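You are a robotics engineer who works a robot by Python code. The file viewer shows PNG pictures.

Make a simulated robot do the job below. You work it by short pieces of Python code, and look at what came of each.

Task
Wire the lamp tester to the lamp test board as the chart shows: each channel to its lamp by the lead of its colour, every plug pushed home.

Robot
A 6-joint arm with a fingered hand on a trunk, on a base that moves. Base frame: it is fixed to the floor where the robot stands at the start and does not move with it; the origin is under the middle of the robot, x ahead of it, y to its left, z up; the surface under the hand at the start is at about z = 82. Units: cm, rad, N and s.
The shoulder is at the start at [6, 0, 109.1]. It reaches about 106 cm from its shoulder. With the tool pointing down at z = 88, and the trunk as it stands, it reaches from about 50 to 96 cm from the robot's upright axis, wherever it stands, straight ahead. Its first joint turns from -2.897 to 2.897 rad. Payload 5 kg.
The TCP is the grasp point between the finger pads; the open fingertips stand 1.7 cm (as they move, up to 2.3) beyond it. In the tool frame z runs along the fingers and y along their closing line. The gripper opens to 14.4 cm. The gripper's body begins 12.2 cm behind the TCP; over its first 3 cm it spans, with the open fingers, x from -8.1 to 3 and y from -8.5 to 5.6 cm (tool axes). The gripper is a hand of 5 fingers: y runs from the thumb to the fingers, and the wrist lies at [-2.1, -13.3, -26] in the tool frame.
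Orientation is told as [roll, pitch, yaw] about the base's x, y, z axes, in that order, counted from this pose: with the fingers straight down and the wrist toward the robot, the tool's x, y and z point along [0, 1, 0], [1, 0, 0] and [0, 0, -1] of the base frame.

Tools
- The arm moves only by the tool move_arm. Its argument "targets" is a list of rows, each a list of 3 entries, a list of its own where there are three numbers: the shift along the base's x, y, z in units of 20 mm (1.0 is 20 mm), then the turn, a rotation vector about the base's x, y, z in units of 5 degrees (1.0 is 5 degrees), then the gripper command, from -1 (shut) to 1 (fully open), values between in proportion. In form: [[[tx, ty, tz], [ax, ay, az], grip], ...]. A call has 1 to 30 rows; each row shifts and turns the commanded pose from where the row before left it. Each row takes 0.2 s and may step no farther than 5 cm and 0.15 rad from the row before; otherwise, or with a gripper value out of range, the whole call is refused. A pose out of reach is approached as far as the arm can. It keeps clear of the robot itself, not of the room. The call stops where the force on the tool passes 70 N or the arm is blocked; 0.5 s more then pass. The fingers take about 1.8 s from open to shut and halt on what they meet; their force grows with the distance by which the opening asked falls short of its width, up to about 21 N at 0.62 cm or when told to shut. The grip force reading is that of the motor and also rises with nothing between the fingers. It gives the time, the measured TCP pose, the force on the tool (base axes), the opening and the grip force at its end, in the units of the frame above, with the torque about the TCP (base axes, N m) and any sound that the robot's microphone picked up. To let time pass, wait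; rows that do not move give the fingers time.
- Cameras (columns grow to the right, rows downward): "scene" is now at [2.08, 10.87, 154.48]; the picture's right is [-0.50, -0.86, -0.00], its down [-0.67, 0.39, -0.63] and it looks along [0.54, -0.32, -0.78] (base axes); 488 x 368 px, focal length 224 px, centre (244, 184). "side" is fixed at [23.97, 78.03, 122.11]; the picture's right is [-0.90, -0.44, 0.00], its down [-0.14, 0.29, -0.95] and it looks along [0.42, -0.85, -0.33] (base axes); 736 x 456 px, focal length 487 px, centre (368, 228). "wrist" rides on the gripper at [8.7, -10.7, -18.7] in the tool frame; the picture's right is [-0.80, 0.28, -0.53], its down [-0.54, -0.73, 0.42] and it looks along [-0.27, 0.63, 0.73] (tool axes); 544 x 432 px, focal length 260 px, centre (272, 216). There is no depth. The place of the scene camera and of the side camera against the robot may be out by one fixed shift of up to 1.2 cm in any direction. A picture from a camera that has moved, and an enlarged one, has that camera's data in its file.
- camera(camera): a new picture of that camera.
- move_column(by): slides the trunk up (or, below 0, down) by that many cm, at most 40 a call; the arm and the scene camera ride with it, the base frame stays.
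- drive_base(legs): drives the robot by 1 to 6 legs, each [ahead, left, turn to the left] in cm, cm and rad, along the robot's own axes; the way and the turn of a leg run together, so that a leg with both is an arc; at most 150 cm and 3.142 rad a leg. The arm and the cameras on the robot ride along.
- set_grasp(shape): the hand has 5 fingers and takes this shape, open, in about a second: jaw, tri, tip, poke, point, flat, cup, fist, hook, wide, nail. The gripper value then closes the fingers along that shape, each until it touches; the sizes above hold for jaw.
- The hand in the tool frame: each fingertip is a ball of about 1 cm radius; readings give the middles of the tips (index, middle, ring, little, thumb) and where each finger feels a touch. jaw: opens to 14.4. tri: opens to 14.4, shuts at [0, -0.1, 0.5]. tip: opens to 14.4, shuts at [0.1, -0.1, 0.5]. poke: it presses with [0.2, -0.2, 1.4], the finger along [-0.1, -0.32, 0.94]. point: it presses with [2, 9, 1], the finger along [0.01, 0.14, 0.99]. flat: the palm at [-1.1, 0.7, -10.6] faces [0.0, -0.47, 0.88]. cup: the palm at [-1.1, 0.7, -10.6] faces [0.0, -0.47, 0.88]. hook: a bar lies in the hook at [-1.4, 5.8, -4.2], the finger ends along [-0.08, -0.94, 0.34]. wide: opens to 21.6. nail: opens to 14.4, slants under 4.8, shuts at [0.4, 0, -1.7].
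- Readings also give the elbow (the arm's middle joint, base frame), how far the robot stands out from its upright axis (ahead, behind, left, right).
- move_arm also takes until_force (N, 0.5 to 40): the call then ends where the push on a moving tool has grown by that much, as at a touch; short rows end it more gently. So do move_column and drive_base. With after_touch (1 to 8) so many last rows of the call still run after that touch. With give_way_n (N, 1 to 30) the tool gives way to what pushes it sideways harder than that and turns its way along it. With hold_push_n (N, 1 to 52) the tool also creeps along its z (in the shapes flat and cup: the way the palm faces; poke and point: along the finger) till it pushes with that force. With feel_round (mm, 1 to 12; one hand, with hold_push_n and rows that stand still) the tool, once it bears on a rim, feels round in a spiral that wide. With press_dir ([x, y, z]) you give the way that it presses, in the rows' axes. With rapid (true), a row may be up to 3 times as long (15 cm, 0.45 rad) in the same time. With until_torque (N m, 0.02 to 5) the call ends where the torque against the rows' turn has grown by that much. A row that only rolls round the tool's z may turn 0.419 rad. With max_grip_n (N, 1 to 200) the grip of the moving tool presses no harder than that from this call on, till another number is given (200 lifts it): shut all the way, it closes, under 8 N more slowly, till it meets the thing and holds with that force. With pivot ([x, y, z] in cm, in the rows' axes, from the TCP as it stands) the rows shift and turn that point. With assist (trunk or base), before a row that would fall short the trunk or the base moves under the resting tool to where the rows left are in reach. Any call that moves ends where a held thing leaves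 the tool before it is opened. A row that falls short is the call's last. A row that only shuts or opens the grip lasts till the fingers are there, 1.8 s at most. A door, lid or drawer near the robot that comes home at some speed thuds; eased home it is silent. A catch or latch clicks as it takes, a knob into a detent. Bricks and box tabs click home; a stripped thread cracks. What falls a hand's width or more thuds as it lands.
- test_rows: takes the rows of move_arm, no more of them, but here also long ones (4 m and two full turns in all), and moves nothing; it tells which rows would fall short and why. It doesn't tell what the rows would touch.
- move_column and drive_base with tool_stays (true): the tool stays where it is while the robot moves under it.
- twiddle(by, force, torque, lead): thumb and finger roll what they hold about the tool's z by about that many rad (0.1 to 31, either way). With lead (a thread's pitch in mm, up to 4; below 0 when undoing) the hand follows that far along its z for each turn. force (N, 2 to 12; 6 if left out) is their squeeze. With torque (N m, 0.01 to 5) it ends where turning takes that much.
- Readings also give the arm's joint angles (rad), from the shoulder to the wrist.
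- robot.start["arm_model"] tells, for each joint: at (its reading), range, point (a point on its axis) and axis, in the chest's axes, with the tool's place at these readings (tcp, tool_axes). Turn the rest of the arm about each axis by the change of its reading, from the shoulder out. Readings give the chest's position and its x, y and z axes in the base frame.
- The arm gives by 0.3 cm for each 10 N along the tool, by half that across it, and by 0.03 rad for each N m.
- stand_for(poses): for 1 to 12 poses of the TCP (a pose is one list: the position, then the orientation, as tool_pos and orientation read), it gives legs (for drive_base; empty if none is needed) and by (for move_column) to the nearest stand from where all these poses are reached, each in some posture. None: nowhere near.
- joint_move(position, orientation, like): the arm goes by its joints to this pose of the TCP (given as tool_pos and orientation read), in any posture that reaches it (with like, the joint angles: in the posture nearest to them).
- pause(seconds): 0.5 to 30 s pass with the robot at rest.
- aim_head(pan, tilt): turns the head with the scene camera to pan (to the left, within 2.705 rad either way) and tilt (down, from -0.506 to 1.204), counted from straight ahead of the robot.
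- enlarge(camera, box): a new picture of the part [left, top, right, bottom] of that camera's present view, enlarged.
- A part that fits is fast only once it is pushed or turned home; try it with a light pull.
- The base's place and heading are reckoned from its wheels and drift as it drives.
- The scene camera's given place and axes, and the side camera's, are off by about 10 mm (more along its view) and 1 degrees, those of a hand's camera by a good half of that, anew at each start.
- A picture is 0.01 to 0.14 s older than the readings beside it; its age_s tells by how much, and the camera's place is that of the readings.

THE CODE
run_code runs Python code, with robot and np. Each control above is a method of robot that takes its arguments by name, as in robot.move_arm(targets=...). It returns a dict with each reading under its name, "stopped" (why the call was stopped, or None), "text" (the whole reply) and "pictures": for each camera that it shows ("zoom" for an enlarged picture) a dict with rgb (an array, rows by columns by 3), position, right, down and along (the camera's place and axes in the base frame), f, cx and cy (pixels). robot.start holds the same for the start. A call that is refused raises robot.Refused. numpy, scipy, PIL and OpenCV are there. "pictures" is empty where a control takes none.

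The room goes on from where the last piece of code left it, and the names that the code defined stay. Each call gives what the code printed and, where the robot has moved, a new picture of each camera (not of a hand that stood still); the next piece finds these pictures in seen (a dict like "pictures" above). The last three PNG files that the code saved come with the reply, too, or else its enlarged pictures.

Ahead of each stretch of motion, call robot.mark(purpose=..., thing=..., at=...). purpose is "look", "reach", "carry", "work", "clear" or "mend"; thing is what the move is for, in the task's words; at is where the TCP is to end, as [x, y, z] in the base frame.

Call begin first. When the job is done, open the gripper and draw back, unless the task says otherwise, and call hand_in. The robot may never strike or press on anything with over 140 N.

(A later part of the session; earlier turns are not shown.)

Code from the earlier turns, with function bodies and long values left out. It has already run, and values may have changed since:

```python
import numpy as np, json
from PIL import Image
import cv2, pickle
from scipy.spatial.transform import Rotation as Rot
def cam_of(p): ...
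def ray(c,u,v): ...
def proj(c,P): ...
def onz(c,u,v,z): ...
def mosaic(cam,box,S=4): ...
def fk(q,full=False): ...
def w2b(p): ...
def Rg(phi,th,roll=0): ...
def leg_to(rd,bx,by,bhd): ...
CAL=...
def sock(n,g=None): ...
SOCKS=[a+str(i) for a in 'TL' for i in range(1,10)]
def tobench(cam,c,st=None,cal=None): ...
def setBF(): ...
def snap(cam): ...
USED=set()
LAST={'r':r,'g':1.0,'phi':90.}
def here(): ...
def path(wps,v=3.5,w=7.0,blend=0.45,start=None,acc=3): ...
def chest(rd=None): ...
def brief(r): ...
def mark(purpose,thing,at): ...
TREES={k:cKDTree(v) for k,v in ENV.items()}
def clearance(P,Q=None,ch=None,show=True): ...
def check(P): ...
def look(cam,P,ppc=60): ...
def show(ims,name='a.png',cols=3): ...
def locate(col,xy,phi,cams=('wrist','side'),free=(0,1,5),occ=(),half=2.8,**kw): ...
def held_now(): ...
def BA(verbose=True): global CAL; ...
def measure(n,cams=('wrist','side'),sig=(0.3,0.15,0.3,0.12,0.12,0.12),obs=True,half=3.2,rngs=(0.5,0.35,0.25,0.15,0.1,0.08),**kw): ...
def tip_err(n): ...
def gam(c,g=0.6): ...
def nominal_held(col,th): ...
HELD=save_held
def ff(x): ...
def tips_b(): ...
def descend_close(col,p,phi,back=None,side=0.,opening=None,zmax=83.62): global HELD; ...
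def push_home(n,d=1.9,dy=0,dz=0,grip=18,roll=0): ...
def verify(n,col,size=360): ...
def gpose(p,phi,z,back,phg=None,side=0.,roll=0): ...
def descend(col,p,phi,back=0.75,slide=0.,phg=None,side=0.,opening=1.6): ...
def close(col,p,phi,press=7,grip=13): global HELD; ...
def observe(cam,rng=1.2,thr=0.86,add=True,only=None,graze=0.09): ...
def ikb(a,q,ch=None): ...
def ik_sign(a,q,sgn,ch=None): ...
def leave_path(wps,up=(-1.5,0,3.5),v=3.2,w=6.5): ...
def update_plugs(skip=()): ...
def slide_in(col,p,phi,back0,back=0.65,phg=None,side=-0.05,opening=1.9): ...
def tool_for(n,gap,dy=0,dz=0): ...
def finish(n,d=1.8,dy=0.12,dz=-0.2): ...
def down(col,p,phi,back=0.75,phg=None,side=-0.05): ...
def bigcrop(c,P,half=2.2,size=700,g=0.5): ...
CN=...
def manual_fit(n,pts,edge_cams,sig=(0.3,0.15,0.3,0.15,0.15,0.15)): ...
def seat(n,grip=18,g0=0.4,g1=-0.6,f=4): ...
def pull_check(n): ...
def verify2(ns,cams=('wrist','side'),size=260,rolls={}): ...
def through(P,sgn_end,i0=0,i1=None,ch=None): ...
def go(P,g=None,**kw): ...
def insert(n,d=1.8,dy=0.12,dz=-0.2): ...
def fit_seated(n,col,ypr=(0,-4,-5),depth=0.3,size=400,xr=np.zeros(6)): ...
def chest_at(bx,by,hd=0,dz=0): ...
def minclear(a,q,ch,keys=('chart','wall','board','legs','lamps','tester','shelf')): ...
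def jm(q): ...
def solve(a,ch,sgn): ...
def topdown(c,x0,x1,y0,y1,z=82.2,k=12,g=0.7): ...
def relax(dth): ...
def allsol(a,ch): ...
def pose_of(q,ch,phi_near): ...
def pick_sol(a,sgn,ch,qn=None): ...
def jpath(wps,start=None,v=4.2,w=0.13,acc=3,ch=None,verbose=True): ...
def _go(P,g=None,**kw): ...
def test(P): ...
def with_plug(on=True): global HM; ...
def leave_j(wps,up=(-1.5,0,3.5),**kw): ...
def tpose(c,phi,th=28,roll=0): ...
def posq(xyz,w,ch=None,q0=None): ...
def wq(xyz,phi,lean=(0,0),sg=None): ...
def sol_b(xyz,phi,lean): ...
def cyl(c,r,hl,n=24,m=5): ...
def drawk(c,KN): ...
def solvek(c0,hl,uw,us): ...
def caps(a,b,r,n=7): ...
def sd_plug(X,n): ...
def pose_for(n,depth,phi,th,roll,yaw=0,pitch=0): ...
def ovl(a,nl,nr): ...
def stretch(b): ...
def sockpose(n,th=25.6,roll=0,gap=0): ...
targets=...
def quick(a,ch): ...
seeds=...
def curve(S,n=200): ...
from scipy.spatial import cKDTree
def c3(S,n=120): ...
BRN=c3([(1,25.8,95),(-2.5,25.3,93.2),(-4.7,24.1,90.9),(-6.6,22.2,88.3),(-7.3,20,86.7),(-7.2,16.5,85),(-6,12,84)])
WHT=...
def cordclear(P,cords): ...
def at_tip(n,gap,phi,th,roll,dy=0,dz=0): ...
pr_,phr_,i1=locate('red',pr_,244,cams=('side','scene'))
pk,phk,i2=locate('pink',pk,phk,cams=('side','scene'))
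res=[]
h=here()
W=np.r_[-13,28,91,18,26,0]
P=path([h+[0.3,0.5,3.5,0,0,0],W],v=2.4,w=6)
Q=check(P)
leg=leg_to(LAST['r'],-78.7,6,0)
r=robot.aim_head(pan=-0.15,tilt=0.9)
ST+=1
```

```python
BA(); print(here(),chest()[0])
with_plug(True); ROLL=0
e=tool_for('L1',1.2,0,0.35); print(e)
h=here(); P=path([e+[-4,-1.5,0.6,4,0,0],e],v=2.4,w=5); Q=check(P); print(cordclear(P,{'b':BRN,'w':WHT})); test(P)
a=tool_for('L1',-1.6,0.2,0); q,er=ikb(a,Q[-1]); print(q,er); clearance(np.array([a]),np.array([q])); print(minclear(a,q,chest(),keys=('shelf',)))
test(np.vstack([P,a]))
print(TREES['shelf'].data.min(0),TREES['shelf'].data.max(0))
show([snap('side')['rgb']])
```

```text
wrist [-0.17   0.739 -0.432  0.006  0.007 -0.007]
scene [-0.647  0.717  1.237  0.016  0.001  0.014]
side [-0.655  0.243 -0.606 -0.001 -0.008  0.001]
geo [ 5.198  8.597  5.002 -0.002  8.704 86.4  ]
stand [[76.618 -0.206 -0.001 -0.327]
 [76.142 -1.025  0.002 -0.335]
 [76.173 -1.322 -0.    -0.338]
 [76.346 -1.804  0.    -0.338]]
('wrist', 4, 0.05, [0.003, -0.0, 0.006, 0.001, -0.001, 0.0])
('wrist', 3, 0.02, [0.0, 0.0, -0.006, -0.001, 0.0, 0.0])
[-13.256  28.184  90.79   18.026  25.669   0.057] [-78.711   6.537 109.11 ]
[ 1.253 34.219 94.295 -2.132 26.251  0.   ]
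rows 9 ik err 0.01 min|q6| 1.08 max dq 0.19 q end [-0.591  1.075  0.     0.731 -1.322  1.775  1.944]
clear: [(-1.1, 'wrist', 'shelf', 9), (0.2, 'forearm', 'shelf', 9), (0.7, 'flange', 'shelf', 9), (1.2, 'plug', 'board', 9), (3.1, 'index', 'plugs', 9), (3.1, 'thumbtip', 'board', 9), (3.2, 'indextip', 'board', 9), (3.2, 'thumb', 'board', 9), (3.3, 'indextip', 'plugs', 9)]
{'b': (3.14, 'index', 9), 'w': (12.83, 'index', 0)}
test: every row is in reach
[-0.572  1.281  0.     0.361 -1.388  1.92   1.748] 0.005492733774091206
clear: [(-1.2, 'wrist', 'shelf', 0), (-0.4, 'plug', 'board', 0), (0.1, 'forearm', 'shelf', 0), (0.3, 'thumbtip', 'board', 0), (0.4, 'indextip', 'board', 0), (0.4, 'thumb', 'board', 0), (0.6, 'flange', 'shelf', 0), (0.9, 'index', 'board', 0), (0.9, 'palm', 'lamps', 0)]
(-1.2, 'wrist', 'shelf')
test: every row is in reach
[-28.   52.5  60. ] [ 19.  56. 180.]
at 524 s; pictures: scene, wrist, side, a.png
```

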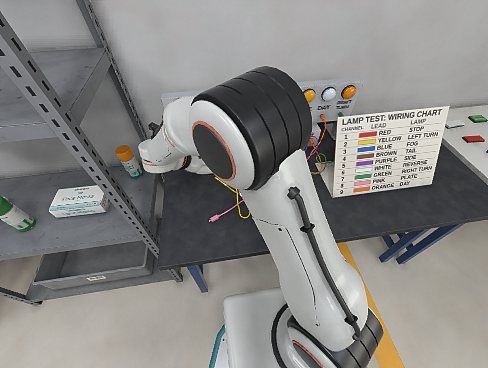

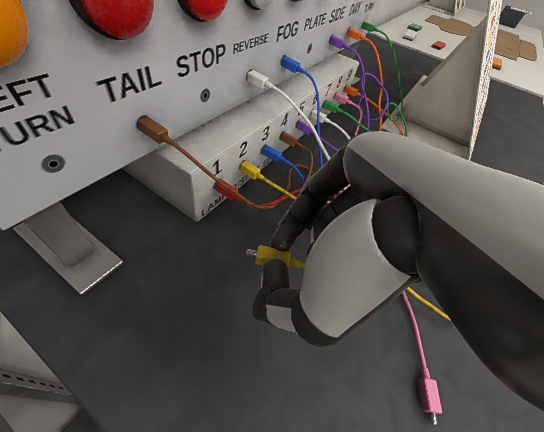

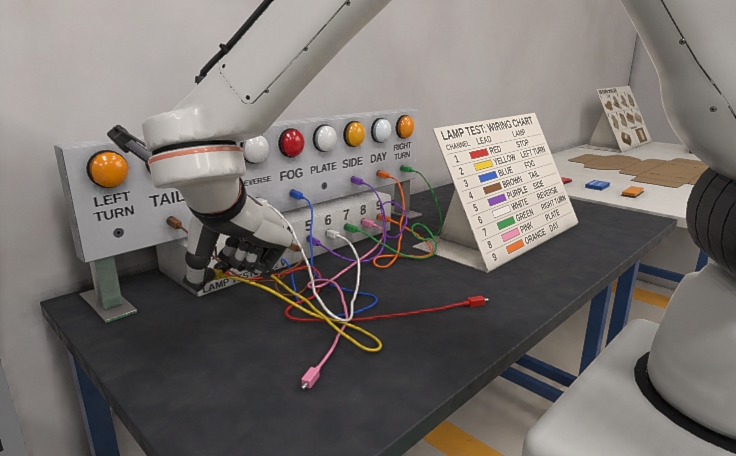

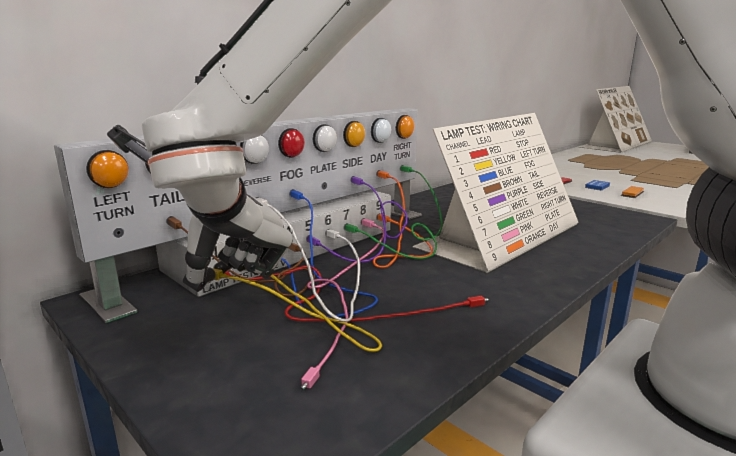

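```python
cS=tobench('scene',mosaic('scene',[0,0,244,330],4)); print(cS['position'])
im=gam(cS,0.75)['rgb'].copy()
Image.fromarray(im).save('a.png')
cW=tobench('wrist',snap('wrist')); Image.fromarray(cv2.resize(gam(cW,0.7)['rgb'],None,fx=2,fy=2,interpolation=cv2.INTER_CUBIC)).save('b.png')
st=robot.start['pictures']; print({k:v['position'] for k,v in st.items()})
Image.fromarray(cv2.resize(np.asarray(st['scene']['rgb']).astype(np.uint8),None,fx=2,fy=2,interpolation=cv2.INTER_CUBIC)).save('c.png')
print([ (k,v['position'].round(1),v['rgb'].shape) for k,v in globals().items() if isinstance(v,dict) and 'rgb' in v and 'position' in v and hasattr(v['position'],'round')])
```

```text
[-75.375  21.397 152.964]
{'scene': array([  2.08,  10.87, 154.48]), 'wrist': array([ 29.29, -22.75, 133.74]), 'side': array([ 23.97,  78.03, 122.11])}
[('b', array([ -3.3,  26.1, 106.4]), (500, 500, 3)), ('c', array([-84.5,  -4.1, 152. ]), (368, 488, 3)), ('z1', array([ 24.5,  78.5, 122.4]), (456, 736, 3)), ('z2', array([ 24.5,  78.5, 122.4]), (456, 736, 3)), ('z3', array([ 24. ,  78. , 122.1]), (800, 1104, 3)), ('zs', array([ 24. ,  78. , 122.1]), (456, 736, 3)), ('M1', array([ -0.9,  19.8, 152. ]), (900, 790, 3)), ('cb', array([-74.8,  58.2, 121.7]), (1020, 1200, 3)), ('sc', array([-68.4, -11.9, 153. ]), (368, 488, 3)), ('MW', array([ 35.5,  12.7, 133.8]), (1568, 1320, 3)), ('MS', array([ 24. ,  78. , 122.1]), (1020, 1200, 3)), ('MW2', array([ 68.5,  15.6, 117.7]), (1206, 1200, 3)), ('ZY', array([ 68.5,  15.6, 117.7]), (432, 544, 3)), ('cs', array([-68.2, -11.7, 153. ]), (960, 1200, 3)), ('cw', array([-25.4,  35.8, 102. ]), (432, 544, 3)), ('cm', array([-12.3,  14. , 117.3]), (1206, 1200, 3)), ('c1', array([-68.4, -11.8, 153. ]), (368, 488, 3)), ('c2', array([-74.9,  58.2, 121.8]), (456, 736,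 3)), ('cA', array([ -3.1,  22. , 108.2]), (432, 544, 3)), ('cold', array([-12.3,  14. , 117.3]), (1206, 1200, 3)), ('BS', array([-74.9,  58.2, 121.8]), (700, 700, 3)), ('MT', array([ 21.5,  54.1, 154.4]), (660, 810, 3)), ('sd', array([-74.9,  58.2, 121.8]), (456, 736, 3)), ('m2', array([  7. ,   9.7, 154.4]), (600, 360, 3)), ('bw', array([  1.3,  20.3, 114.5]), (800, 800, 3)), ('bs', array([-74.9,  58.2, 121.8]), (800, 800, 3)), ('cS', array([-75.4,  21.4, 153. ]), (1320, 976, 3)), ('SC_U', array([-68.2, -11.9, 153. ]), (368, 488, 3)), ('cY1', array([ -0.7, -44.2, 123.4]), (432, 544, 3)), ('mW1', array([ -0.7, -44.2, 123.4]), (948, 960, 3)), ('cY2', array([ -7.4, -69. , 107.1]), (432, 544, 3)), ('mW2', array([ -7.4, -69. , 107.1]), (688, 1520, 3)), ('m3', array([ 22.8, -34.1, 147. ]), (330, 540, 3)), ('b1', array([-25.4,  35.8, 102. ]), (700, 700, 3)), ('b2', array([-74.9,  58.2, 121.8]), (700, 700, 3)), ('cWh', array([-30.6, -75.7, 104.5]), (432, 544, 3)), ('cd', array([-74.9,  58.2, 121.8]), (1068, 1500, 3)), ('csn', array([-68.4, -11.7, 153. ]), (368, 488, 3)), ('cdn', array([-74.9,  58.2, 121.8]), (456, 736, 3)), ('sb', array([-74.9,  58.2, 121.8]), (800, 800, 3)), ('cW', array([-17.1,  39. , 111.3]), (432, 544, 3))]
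at 524 s; pictures: a.png, b.png, c.png
```

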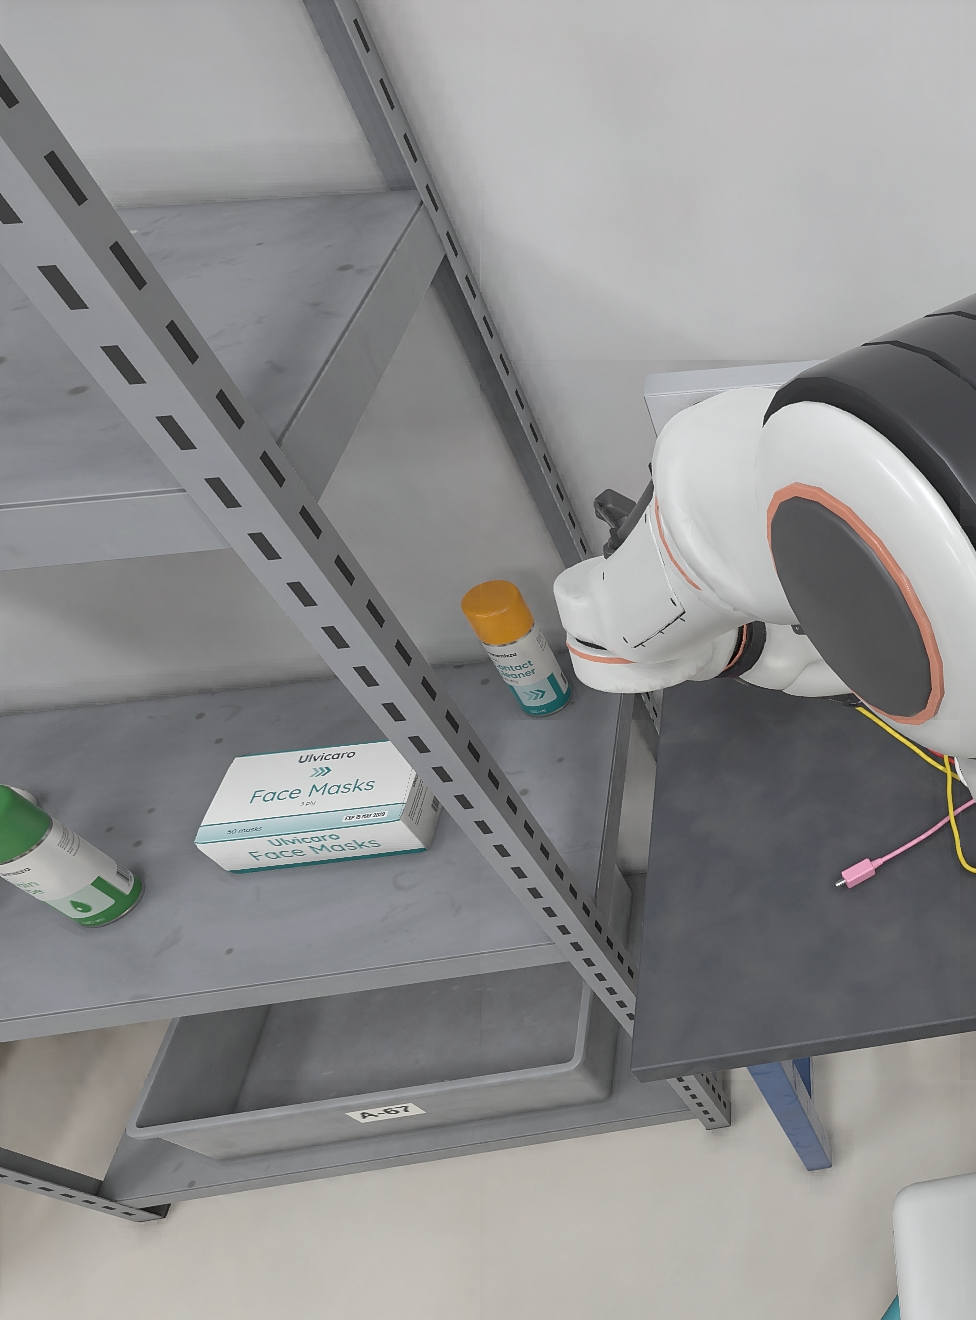

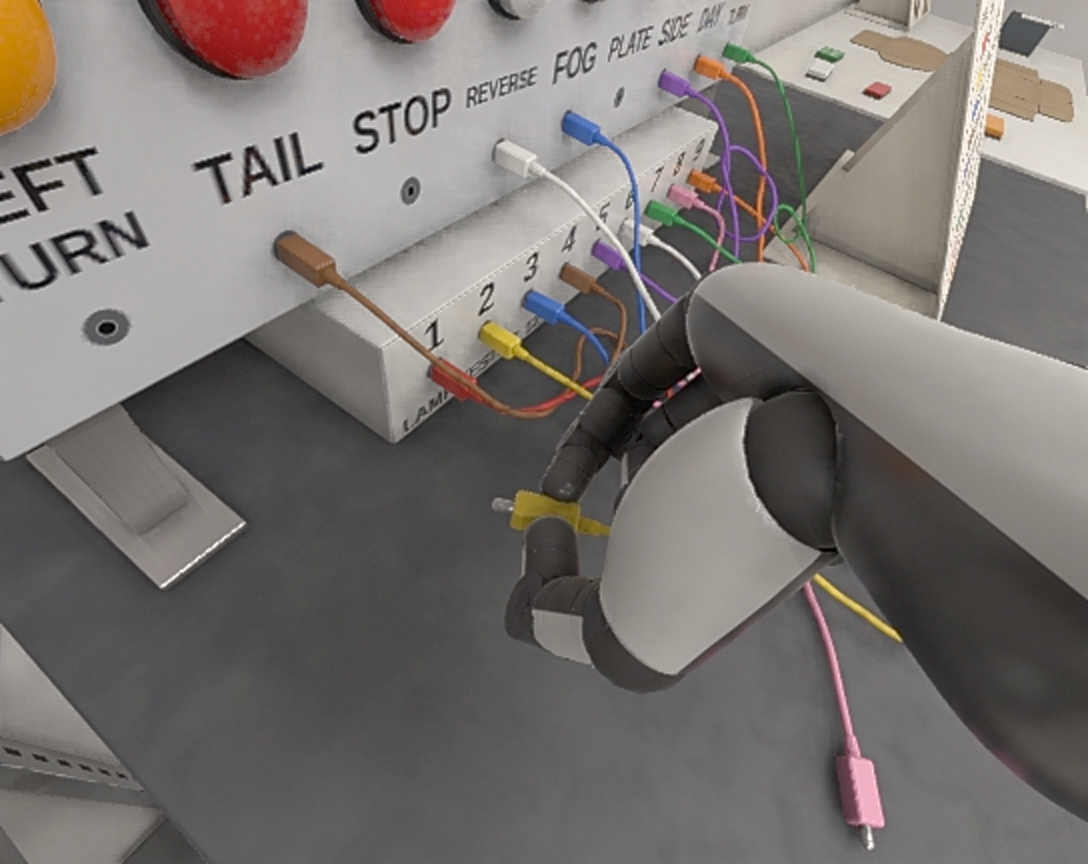

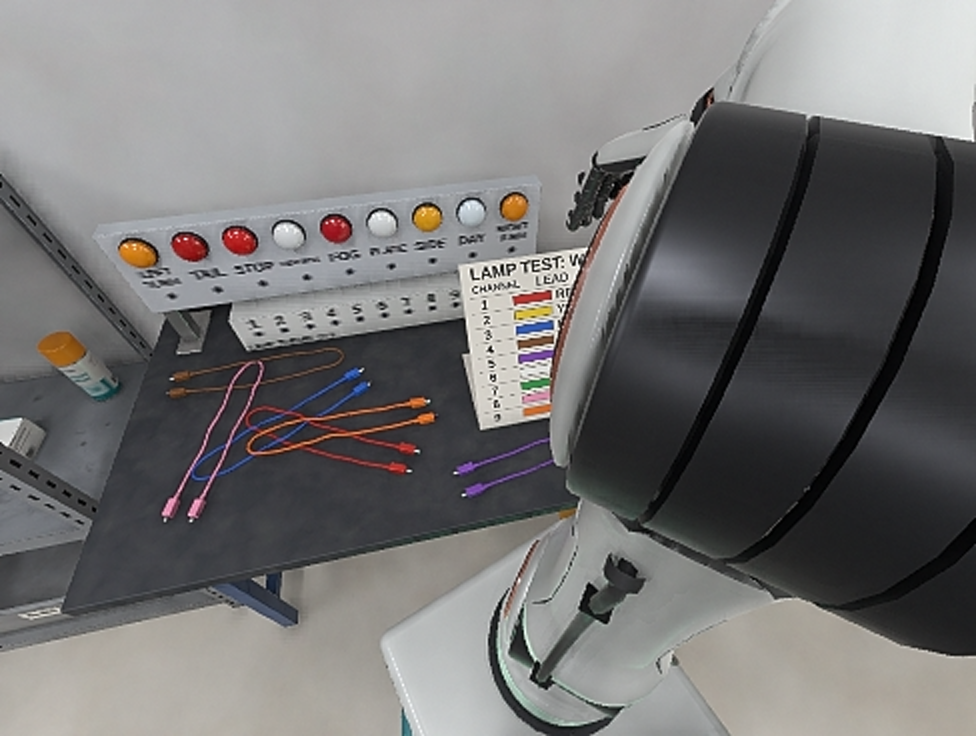

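```python
f1=onz(cS,731,1125,0); f2=onz(cS,708,1131,0); f3=onz(cS,167,1216,0); print('post foot',f1,f2,f3)
def ony(c,u,v,y):
    d=ray(c,u,v); return c['position']+d*(y-c['position'][1])/d[1]
for y in(f1[1],):
    for uv in[(422,205),(280,445),(445,255),(318,503),(634,692),(598,905),(0,45),(356,0),(590,555)]:
        print(uv,ony(cS,*uv,y).round(1))
print('table corner',onz(cS,632,1071,82),onz(cS,662,700,82))
# triangulate with the start picture
c0=tobench('scene',{**cam_of(st['scene']),'rgb':np.asarray(st['scene']['rgb'])},0)
for uv in[(0,172),(152,352),(0,445),(92,515)]: print('start',uv,ony(c0,uv[0]/2,uv[1]/2,f1[1]).round(1))
cp,cR=chest(); pts=fk(q,True)[2]@cR.T+cp; print(pts.round(1))
# present wrist outline
qn=np.array(LAST['r']['joint angles']); pn=fk(qn,True)[2]@cR.T+cp; print(pn.round(1))
im=gam(cS,0.75)['rgb'].copy()
for p_ in pn[4:]:
    u=proj(cS,p_); rr=5.6*cS['f']/((p_-cS['position'])@cS['along']); cv2.circle(im,(int(u[0]),int(u[1])),int(rr),(0,255,0),1)
for p_ in pts[4:]:
    u=proj(cS,p_); rr=5.6*cS['f']/((p_-cS['position'])@cS['along']); cv2.circle(im,(int(u[0]),int(u[1])),int(rr),(255,0,0),1)
Image.fromarray(im[150:900,250:]).save('a.png')
```

```text
post foot [-26.15   55.128   0.   ] [-26.503  58.814   0.   ] [-25.973 141.045   0.   ]
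(422, 205) [ 14.   55.1 123. ]
(280, 445) [-22.4  55.1 123. ]
(445, 255) [ 14.2  55.1 118.9]
(318, 503) [-22.5  55.1 119. ]
(634, 692) [12.5 55.1 63.1]
(598, 905) [-22.1  55.1  66.4]
(0, 45) [-22.7  55.1 142.4]
(356, 0) [ 18.8  55.1 135.8]
(590, 555) [17.8 55.1 82.4]
table corner [-47.196  44.813  82.   ] [-7.644 44.977 82.   ]
start (0, 172) [ 19.1  55.1 115.5]
start (152, 352) [17.9 55.1 69.5]
start (0, 445) [-22.8  55.1  92. ]
start (92, 515) [-25.3  55.1  69.8]
[[-72.7   6.6  92. ]
 [-72.7   6.6 109.1]
 [-64.2  12.2 112.1]
 [-43.4  25.7 115.4]
 [-32.2  33.  118.4]
 [ -8.9  48.2 116.4]
 [ -6.5  43.9 111.3]]
[[-72.7   6.6  92. ]
 [-72.7   6.6 109.1]
 [-68.7   9.4 118.5]
 [-56.4  18.1 138.6]
 [-46.4  25.1 132.4]
 [-29.9  36.7 113.3]
 [-26.2  33.5 108.2]]
at 524 s; pictures: a.png
```

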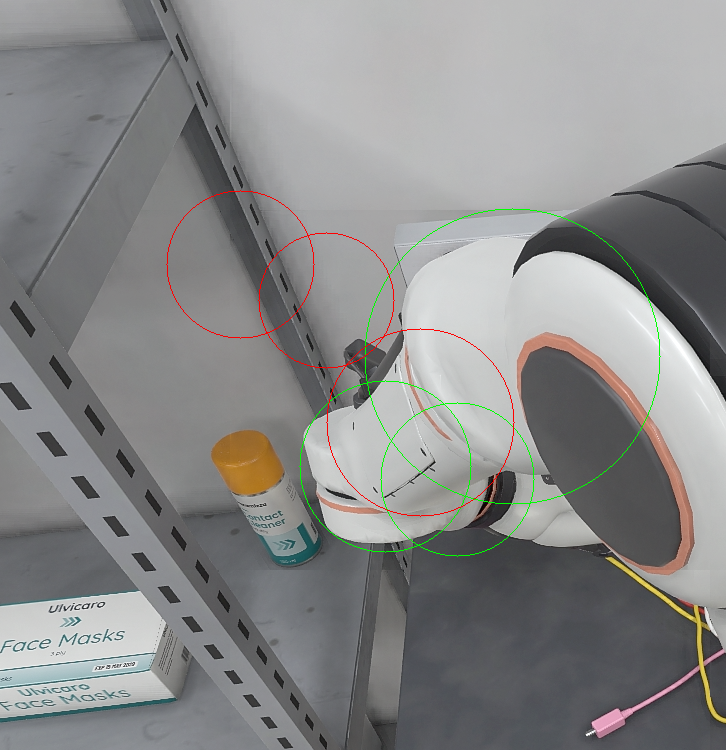

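```python
def boxpts(x0,x1,y0,y1,z0,z1,s=0.5):
    return np.stack(np.meshgrid(np.arange(x0,x1+s/2,s),np.arange(y0,y1+s/2,s),np.arange(z0,z1+s/2,s)),-1).reshape(-1,3)
TREES['shelf']=cKDTree(np.vstack([boxpts(-26.5,-22.4,55,59,60,180),boxpts(14,18,55,59,60,180),boxpts(-26.5,18,55,60,119,123),boxpts(-26.5,18,55,60,63,66.5)]))
ROLL=4; e=tool_for('L1',1.2,0,0.4); print(e)
P=path([e+[-4,-1.5,0.6,4,0,0],e],v=2.2,w=5); Q=check(P); print(cordclear(P,{'b':BRN}))
a=tool_for('L1',-1.6,0.2,0); q,er=ikb(a,Q[-1]); print(q,er); clearance(np.array([a]),np.array([q])); print(minclear(a,q,chest(),keys=('shelf',)))
if test(np.vstack([P,a])):
    mark('carry','yellow lead plug to LEFT TURN',e); r=go(P,-1,max_grip_n=16); measure('L1')
```

```text
[ 1.253 34.3   94.337 -2.137 26.102  4.   ]
rows 10 ik err 0.0 min|q6| 1.08 max dq 0.16 q end [-0.573  1.023  0.     0.8   -1.235  1.691  1.997]
clear: [(1.2, 'plug', 'board', 10), (2.7, 'index', 'plugs', 10), (3.0, 'wrist', 'shelf', 10), (3.1, 'indextip', 'plugs', 9), (3.1, 'thumbtip', 'board', 10), (3.2, 'indextip', 'board', 10), (3.2, 'thumb', 'board', 10), (3.6, 'thumb', 'lamps', 10), (3.7, 'index', 'board', 10)]
{'b': (2.8, 'index', 10)}
[-0.555  1.183  0.     0.521 -1.274  1.797  1.857] 0.0033085724777828216
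clear: [(-0.4, 'plug', 'board', 0), (0.3, 'thumbtip', 'board', 0), (0.4, 'indextip', 'board', 0), (0.4, 'thumb', 'board', 0), (1.0, 'index', 'board', 0), (1.1, 'palm', 'lamps', 0), (1.3, 'thumb', 'lamps', 0), (1.7, 'index', 'plugs', 0), (2.5, 'index', 'lamps', 0)]
(2.9, 'wrist', 'shelf')
test: every row is in reach
t 527.0 stopped: None | pose [ 1.186 34.38  94.12  -1.913 26.127  4.183] | F [-0.117 -0.571  0.8  ] w 0.72 gf 7.4 | q [-0.572, 1.016, 0.0, 0.813, -1.229, 1.679, 2.005]
wrist sees []
reg [0. 0. 0. 0. 0. 0.]
fit yellow n [50, 24] inl 0.76 moved [-0.113 -0.182  0.004  0.36   0.093 -0.103]
tip - socket [-1.402 -0.241 -0.134] yaw,pitch(down),roll [-3.394  7.036 31.078] pc [ 0.584  0.013 -0.986]
at 527 s; pictures: scene, wrist, side, a.png
```

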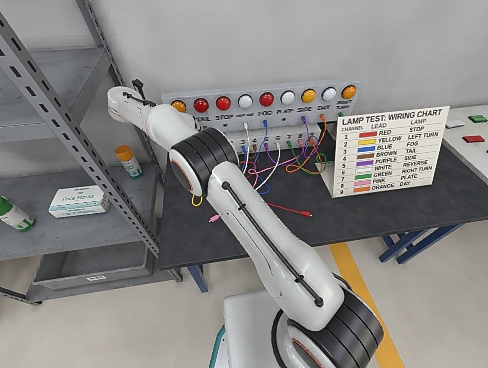

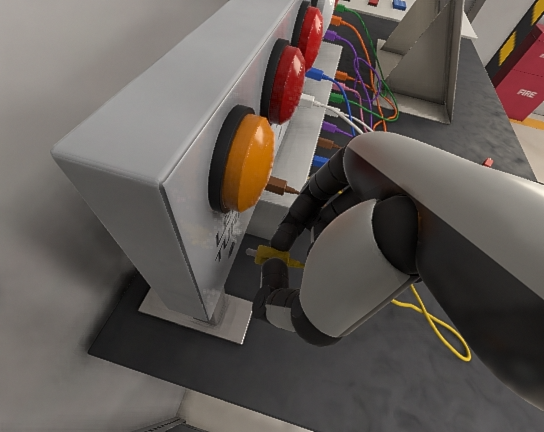

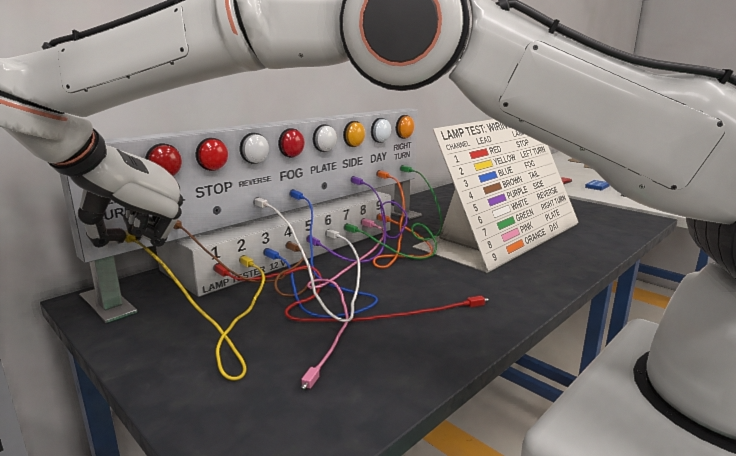

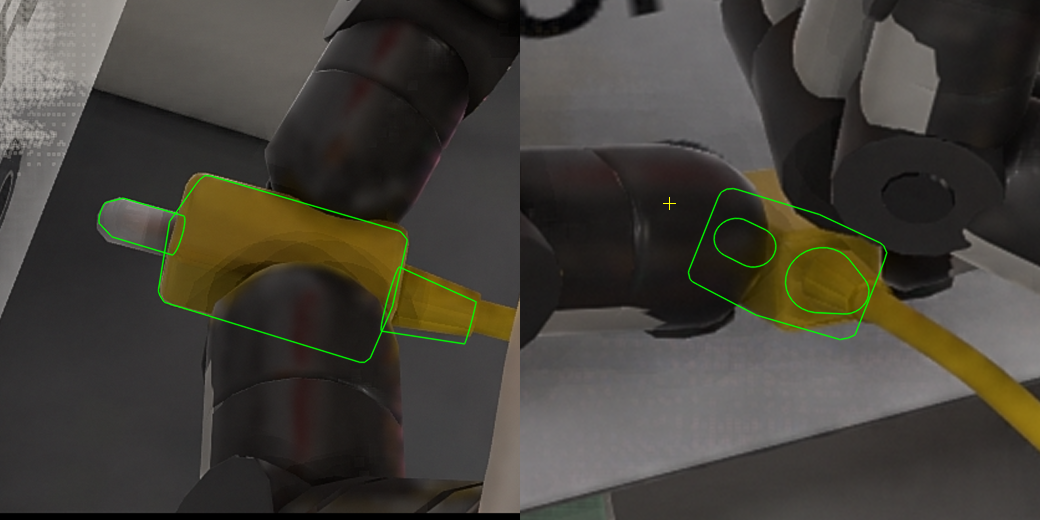

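```python
HELD['pc']=np.array([0.686,-0.173,-0.954]); HELD['Rc']=Rg(0,26.5).T@Rot.from_euler('ZYX',[2.132,-0.249,0],degrees=True).as_matrix()
pp,RR=held_now(); print(tip_err('L1'))
def marked(b,pp,RR,n=None):
    im=b['rgb'].copy()
    for k,v in CN.items():
        u=proj(b,RR@np.array(v)+pp); cv2.circle(im,(int(u[0]),int(u[1])),3,(0,255,0),1); cv2.putText(im,k,(int(u[0])+4,int(u[1])-4),0,0.45,(0,255,0),1)
    if n:
        t=np.linspace(0,2*np.pi,40)
        for u in proj(b,sock(n)+np.c_[0*t,0.8*np.cos(t),0.8*np.sin(t)]): cv2.circle(im,(int(u[0]),int(u[1])),1,(255,0,0),-1)
    return im
sb=stretch(bigcrop(look('side',pp,90),pp,2.2,800,0.6)); cw=look('wrist',pp+[1,0,0],65); wb=stretch(bigcrop(cw,pp+[0.8,0,0],3.4,800,0.6))
show([marked(sb,pp,RR,'L1'),marked(wb,pp,RR,'L1')])
csn=look('scene',pp,60); Image.fromarray(marked(bigcrop(csn,pp,4,500,0.7),pp,RR,'L1')).save('b.png')
```

```text
[-1.268  0.087  0.184]
at 527 s; pictures: a.png, b.png
```

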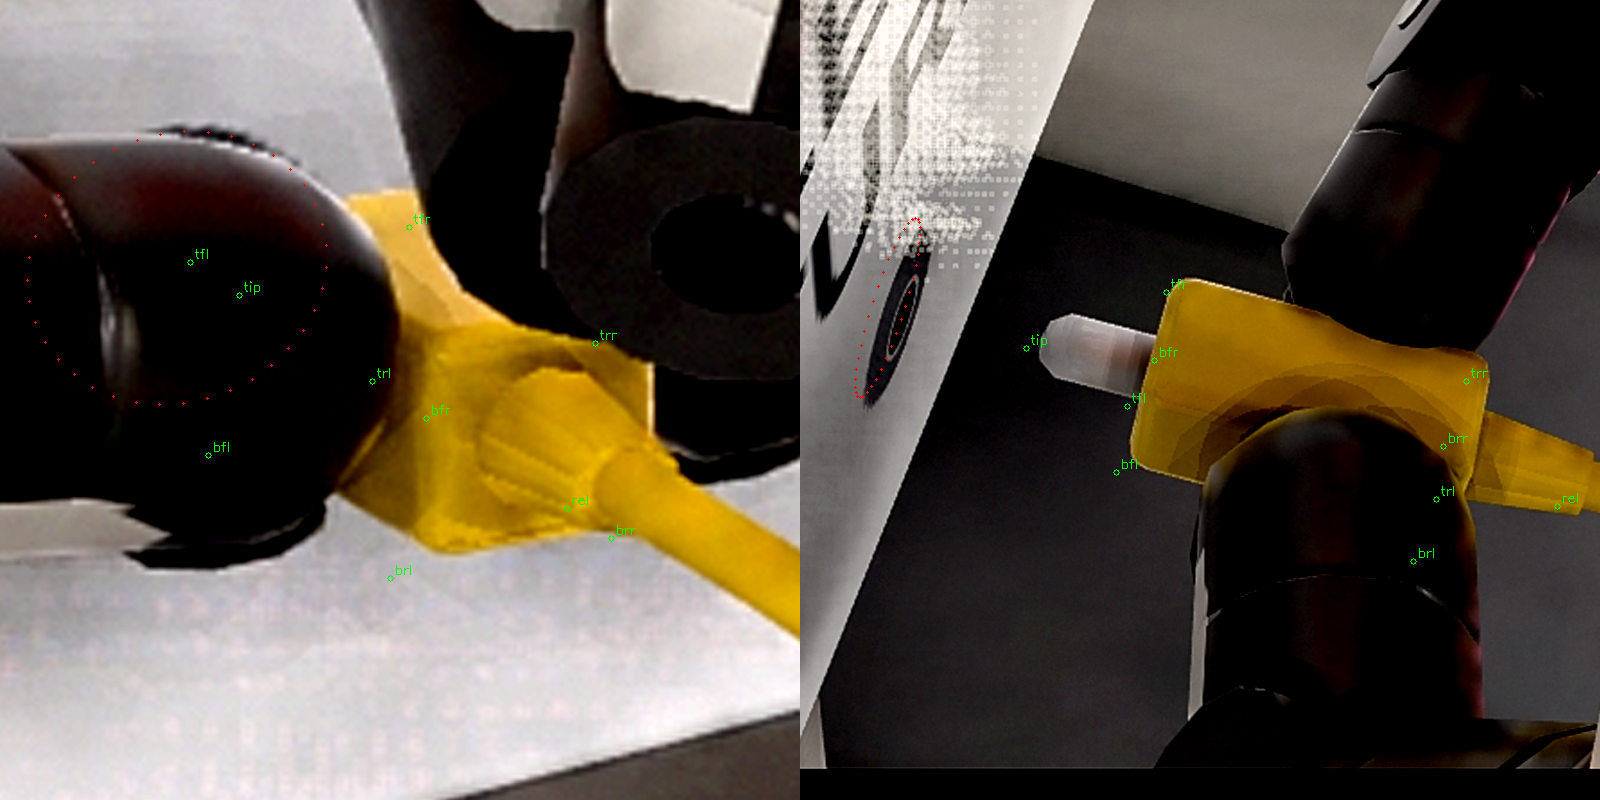

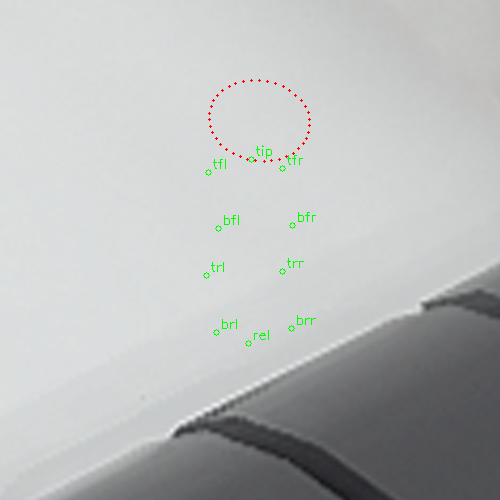

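```python
def regpt(c,b,P,uv):
    """turn camera c a little so that P falls on pixel uv of its crop b"""
    d0=ray(b,*uv); d1=P-b['position']; d1/=np.linalg.norm(d1); Rr=Rot.from_rotvec(np.cross(d0/np.linalg.norm(d0),d1)).as_matrix()
    d=dict(c); d.pop('cm',None)
    for k in('right','down','along'): d[k]=Rr@c[k]
    return d
cw2=regpt(cw,wb,sock('L1'),(103,318)); u=proj(sb,sock('L1')); sb2=regpt(sb,sb,sock('L1'),(u[0]+5,u[1]-3))
print(proj(regpt(wb,wb,sock('L1'),(103,318)),sock('L1')),proj(sb2,sock('L1'))-u)
ut=439
for it in range(3):
    manual_fit('L1',[(sb2,{'brl':(443,551),'rel':(632,487),'tfr':(ut,195-0.11*(ut-380))})],[cw2])
    pp,RR=held_now(); ut=proj(sb2,RR@np.array(CN['tfr'])+pp)[0]; print(ut)
print(tool_for('L1',0))
```

```text
[103. 318.] [ 5. -3.]
tip - socket [-1.267  0.044  0.359] ypr [ 3.598 -1.9    5.187] pc [ 0.746  0.    -1.048]
430.05511111691885
tip - socket [-1.248  0.012  0.37 ] ypr [ 3.028 -2.056  2.77 ] pc [ 0.764  0.008 -1.044]
428.5920992813253
tip - socket [-1.247  0.011  0.374] ypr [ 3.032 -2.114  2.609] pc [ 0.767  0.009 -1.046]
428.1934818656264
[ 2.388 34.505 93.841 -5.096 24.015  4.   ]
at 527 s; pictures: a.png
```

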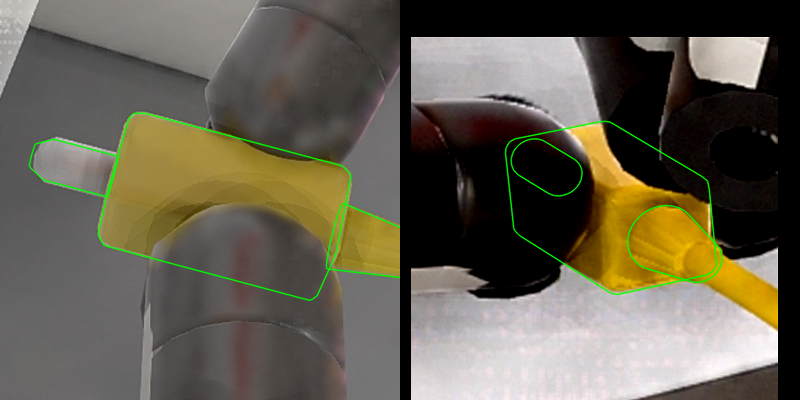

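```python
relax(1.5); a=tool_for('L1',-1.6,0.2,-0.1); q,er=ikb(a,np.array(LAST['r']['joint angles'])); print(a,q,er); clearance(np.array([a]),np.array([q]))
if test(np.array([here(),tool_for('L1',0),tool_for('L1',-2.3,0.2,-0.1)])):
    print(insert('L1',dy=0.2,dz=-0.15))
```

```text
[ 4.022 34.707 93.673 -5.096 25.515  4.   ] [-0.559  1.355  0.     0.205 -1.365  1.999  1.7  ] 0.15085061390220195
clear: [(-0.5, 'plug', 'board', 0), (0.1, 'thumb', 'board', 0), (0.2, 'thumbtip', 'board', 0), (0.5, 'indextip', 'board', 0), (1.0, 'palm', 'lamps', 0), (1.2, 'index', 'board', 0), (1.3, 'thumb', 'lamps', 0), (1.7, 'index', 'plugs', 0), (2.2, 'wrist', 'shelf', 0)]
test: would fall short: row 2 (row 2: the arm is stretched; short by 1.1 cm and 0.0 rad; no clear posture reaches the last pose from here; it does with the base 10.0 cm ahead and 0.0 to the left; it does with the tool turned by [0.07, -0.244, 0.07] rad about the base axes; with assist the robot looks for a place from which the rows ar
at 527 s; pictures: scene, wrist, side
```

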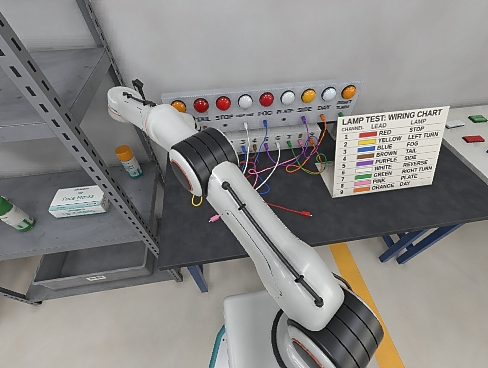

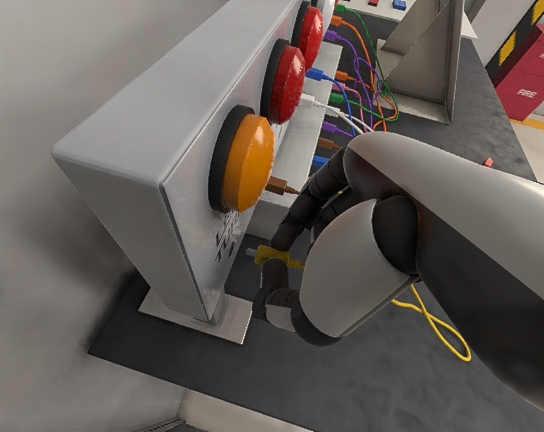

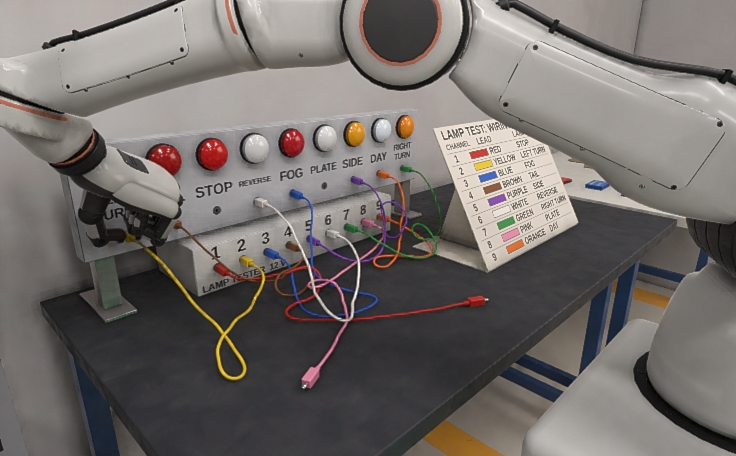

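```python
qn=np.array(LAST['r']['joint angles'])
for phi,th,ro in[(-3,26,4),(-3,26,7),(-2,26,7),(-3,26.5,9),(-2,26.5,9)]:
    a=at_tip('L1',-2.3,phi,th,ro,0.2,-0.1); q,er=ikb(a,qn); a1=at_tip('L1',-1.2,phi,th,ro); q1,_=ikb(a1,qn)
    print(phi,th,ro,q.round(2),round(er,2),q1[3].round(2)); clearance(np.array([a1]),np.array([q1])); test(np.array([here(),a1,a]))
show([snap('side')['rgb']])
```

```text
-3 26 4 [-0.55  1.36  0.    0.21 -1.35  1.96  1.69] 0.01 0.53
clear: [(-0.5, 'plug', 'board', 0), (0.7, 'thumb', 'board', 0), (0.7, 'thumbtip', 'board', 0), (0.9, 'indextip', 'board', 0), (1.4, 'index', 'board', 0), (1.5, 'palm', 'lamps', 0), (1.5, 'thumb', 'lamps', 0), (1.6, 'index', 'plugs', 0), (2.6, 'indextip', 'plugs', 0)]
test: every row is in reach
-3 26 7 [-0.54  1.22  0.    0.45 -1.23  1.8   1.85] 0.0 0.62
clear: [(-0.5, 'plug', 'board', 0), (0.7, 'thumb', 'board', 0), (0.7, 'thumbtip', 'board', 0), (0.9, 'indextip', 'board', 0), (1.2, 'index', 'plugs', 0), (1.3, 'thumb', 'lamps', 0), (1.4, 'index', 'board', 0), (1.7, 'palm', 'lamps', 0), (2.5, 'indextip', 'plugs', 0)]
test: every row is in reach
-2 26 7 [-0.54  1.18  0.    0.51 -1.21  1.76  1.87] 0.0 0.65
clear: [(-0.6, 'plug', 'board', 0), (0.7, 'thumbtip', 'board', 0), (0.8, 'indextip', 'board', 0), (0.8, 'thumb', 'board', 0), (1.1, 'index', 'plugs', 0), (1.3, 'thumb', 'lamps', 0), (1.4, 'index', 'board', 0), (1.7, 'palm', 'lamps', 0), (2.5, 'indextip', 'plugs', 0)]
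test: every row is in reach
-3 26.5 9 [-0.53  1.16  0.    0.55 -1.18  1.72  1.92] 0.0 0.68
clear: [(-0.5, 'plug', 'board', 0), (0.7, 'thumb', 'board', 0), (0.7, 'thumbtip', 'board', 0), (0.9, 'index', 'plugs', 0), (0.9, 'indextip', 'board', 0), (1.3, 'thumb', 'lamps', 0), (1.5, 'index', 'board', 0), (1.9, 'palm', 'lamps', 0), (2.5, 'indextip', 'plugs', 0)]
test: every row is in reach
-2 26.5 9 [-0.53  1.14  0.    0.59 -1.16  1.68  1.93] 0.0 0.71
clear: [(-0.6, 'plug', 'board', 0), (0.7, 'thumbtip', 'board', 0), (0.8, 'index', 'plugs', 0), (0.8, 'indextip', 'board', 0), (0.8, 'thumb', 'board', 0), (1.2, 'thumb', 'lamps', 0), (1.4, 'index', 'board', 0), (1.9, 'palm', 'lamps', 0), (2.5, 'indextip', 'plugs', 0)]
test: every row is in reach
at 527 s; pictures: scene, wrist, side, a.png
```

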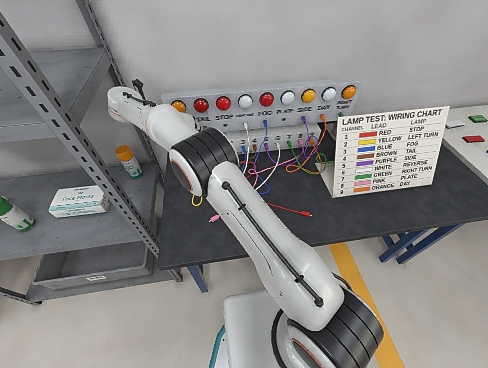

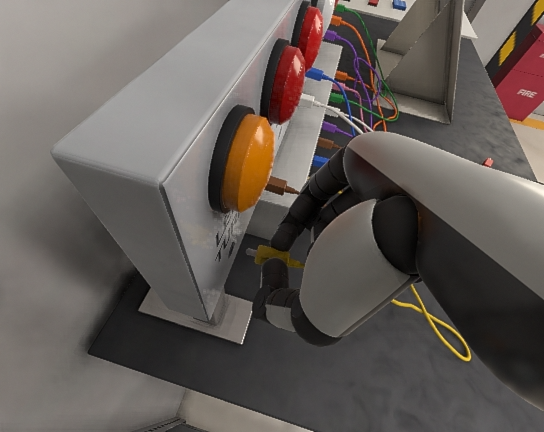

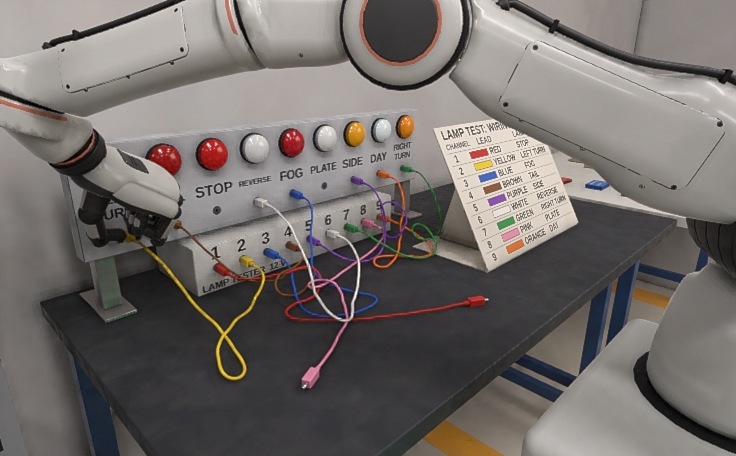

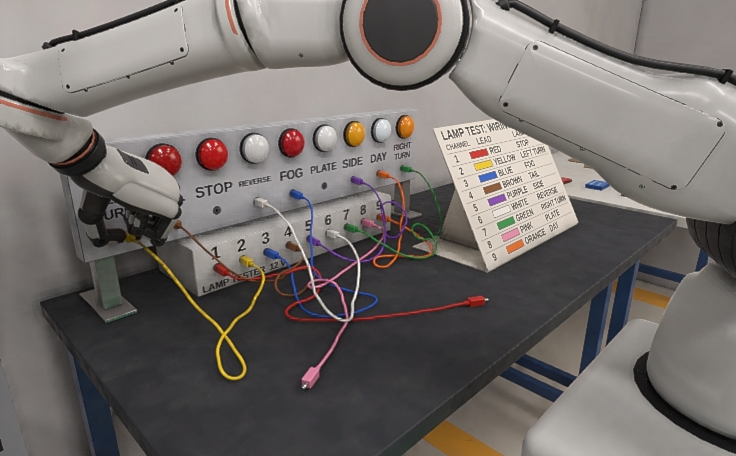

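```python
def aim(phi,th):
    tip=HELD['pc']+HELD['Rc'][:,0]*2.35; HELD['Rc']=Rg(phi,th,ROLL).T.copy(); HELD['pc']=tip-HELD['Rc'][:,0]*2.35
ROLL=7.5; aim(-2.7,25.7); print(tool_for('L1',0))
print(insert('L1',dy=0.2,dz=-0.15))
```

```text
[ 2.427 34.481 93.761 -2.7   25.7    7.5  ]
t 529.6 stopped: stopped in row 10: the force on the tool changed by as much as was asked; the commanded pose now lies on the row's line, as far along as the tool got | pose [ 2.908 34.307 93.83  -2.772 25.955  7.391] | F [0.472 0.166 0.6  ] w 0.77 gf 16.9 | q [-0.548, 1.066, 0.0, 0.716, -1.18, 1.679, 1.976]
tip by arm [ 0.475 -0.176  0.08 ] [0.39, 1.28, -1.66] [0.28, -1.54, -1.82] [[0.18, 0.62, -1.24], None, None, None, [0.19, -0.68, -1.4]]
t 531.3 stopped: None | pose [ 4.17  34.666 93.89  -3.173 25.84   7.678] | F [-20.249  -5.417   0.9  ] w 0.84 gf 18.0 | q [-0.539, 1.166, 0.0, 0.536, -1.206, 1.761, 1.89]
['heard: snap'] [0.45, 1.4, -1.55] [0.12, -1.49, -1.86] [[0.33, 0.74, -1.37], None, None, None, [-0.03, -0.61, -1.55]]
t 532.3 stopped: None | pose [ 3.785 34.647 93.74  -2.658 26.07   7.391] | F [8.945 2.294 0.   ] w 0.65 gf 17.9 | q [-0.543, 1.107, 0.0, 0.642, -1.19, 1.707, 1.939]
pull [8.945 2.294 0.   ] [] [0.56, 1.28, -1.64] [0.28, -1.41, -1.75]
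Traceback (most recent call last):
  File "code259", line 4, in <module>
    print(insert('L1',dy=0.2,dz=-0.15))
          ~~~~~~^^^^^^^^^^^^^^^^^^^^^^
  File "code89", line 6, in insert
    s=finish(n,d,dy,dz); show(gapshow(n,size=340)); return s
  File "code73", line 7, in finish
    if s and r['gripper_width']>0.25: pull_check(n); update_plugs()
                                                     ~~~~~~~~~~~~^^
  File "code68", line 3, in update_plugs
    pts=[boxpts(sock(n)+[-2.7,-0.62,-0.62],sock(n)+[0,0.62,0.62],0.25) for n in USED if n not in skip]+[sock(n)+ringp(x,0.3) for n in USED if n not in skip for x in(-3,-3.4,-3.8)]
         ~~~~~~^^^^^^^^^^^^^^^^^^^^^^^^^^^^^^^^^^^^^^^^^^^^^^^^^^^^^^^
TypeError: boxpts() missing 3 required positional arguments: 'y1', 'z0', and 'z1'
at 532 s; pictures: scene, wrist, side, a.png
```

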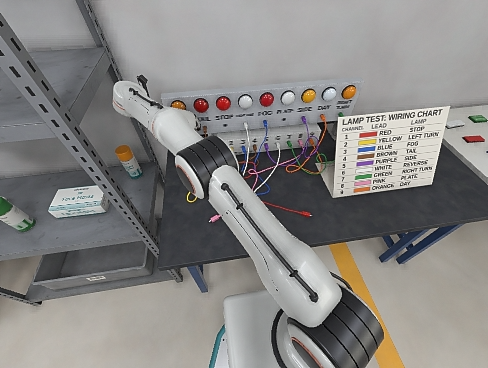

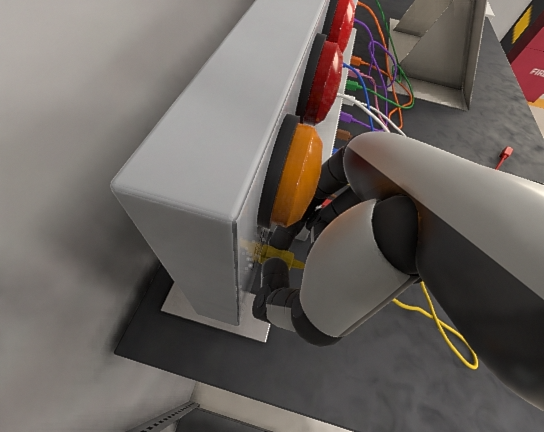

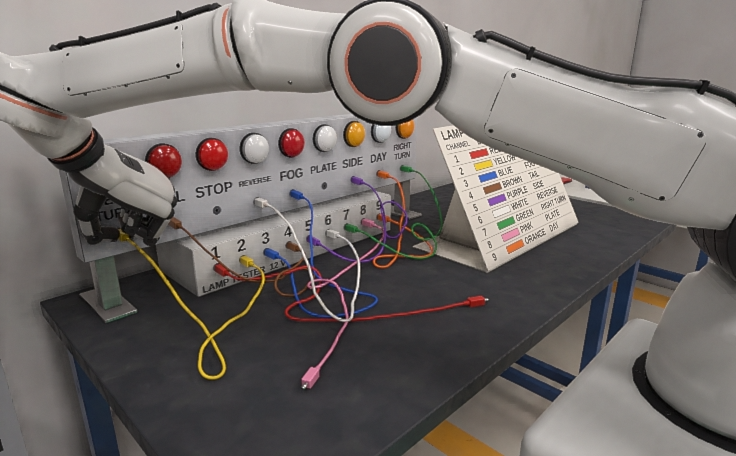

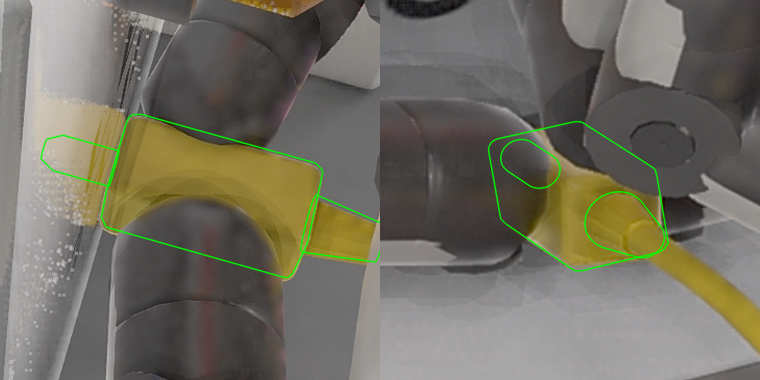

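```python
def boxpts(lo,hi,s=0.5):
    return np.stack(np.meshgrid(*[np.linspace(a,b,int(np.ceil((b-a)/s))+1) for a,b in zip(lo,hi)]),-1).reshape(-1,3)
update_plugs(); print(len(USED),set(SOCKS)-USED)
o1=observe('scene',rng=1.5)
cs=tobench('scene',mosaic('scene',[150,80,370,260],5))
cd=tobench('side',mosaic('side',[130,170,520,420],4))
Image.fromarray(gam(cs,0.8)['rgb']).save('a.png'); Image.fromarray(gam(cd,0.8)['rgb']).save('b.png'); Image.fromarray(topdown(cd,-47,10,-25,45,k=12)).save('c.png')
```

```text
16 {'L3', 'L6'}
scene sees ['L3', 'L6']
at 532 s; pictures: a.png, b.png, c.png
```

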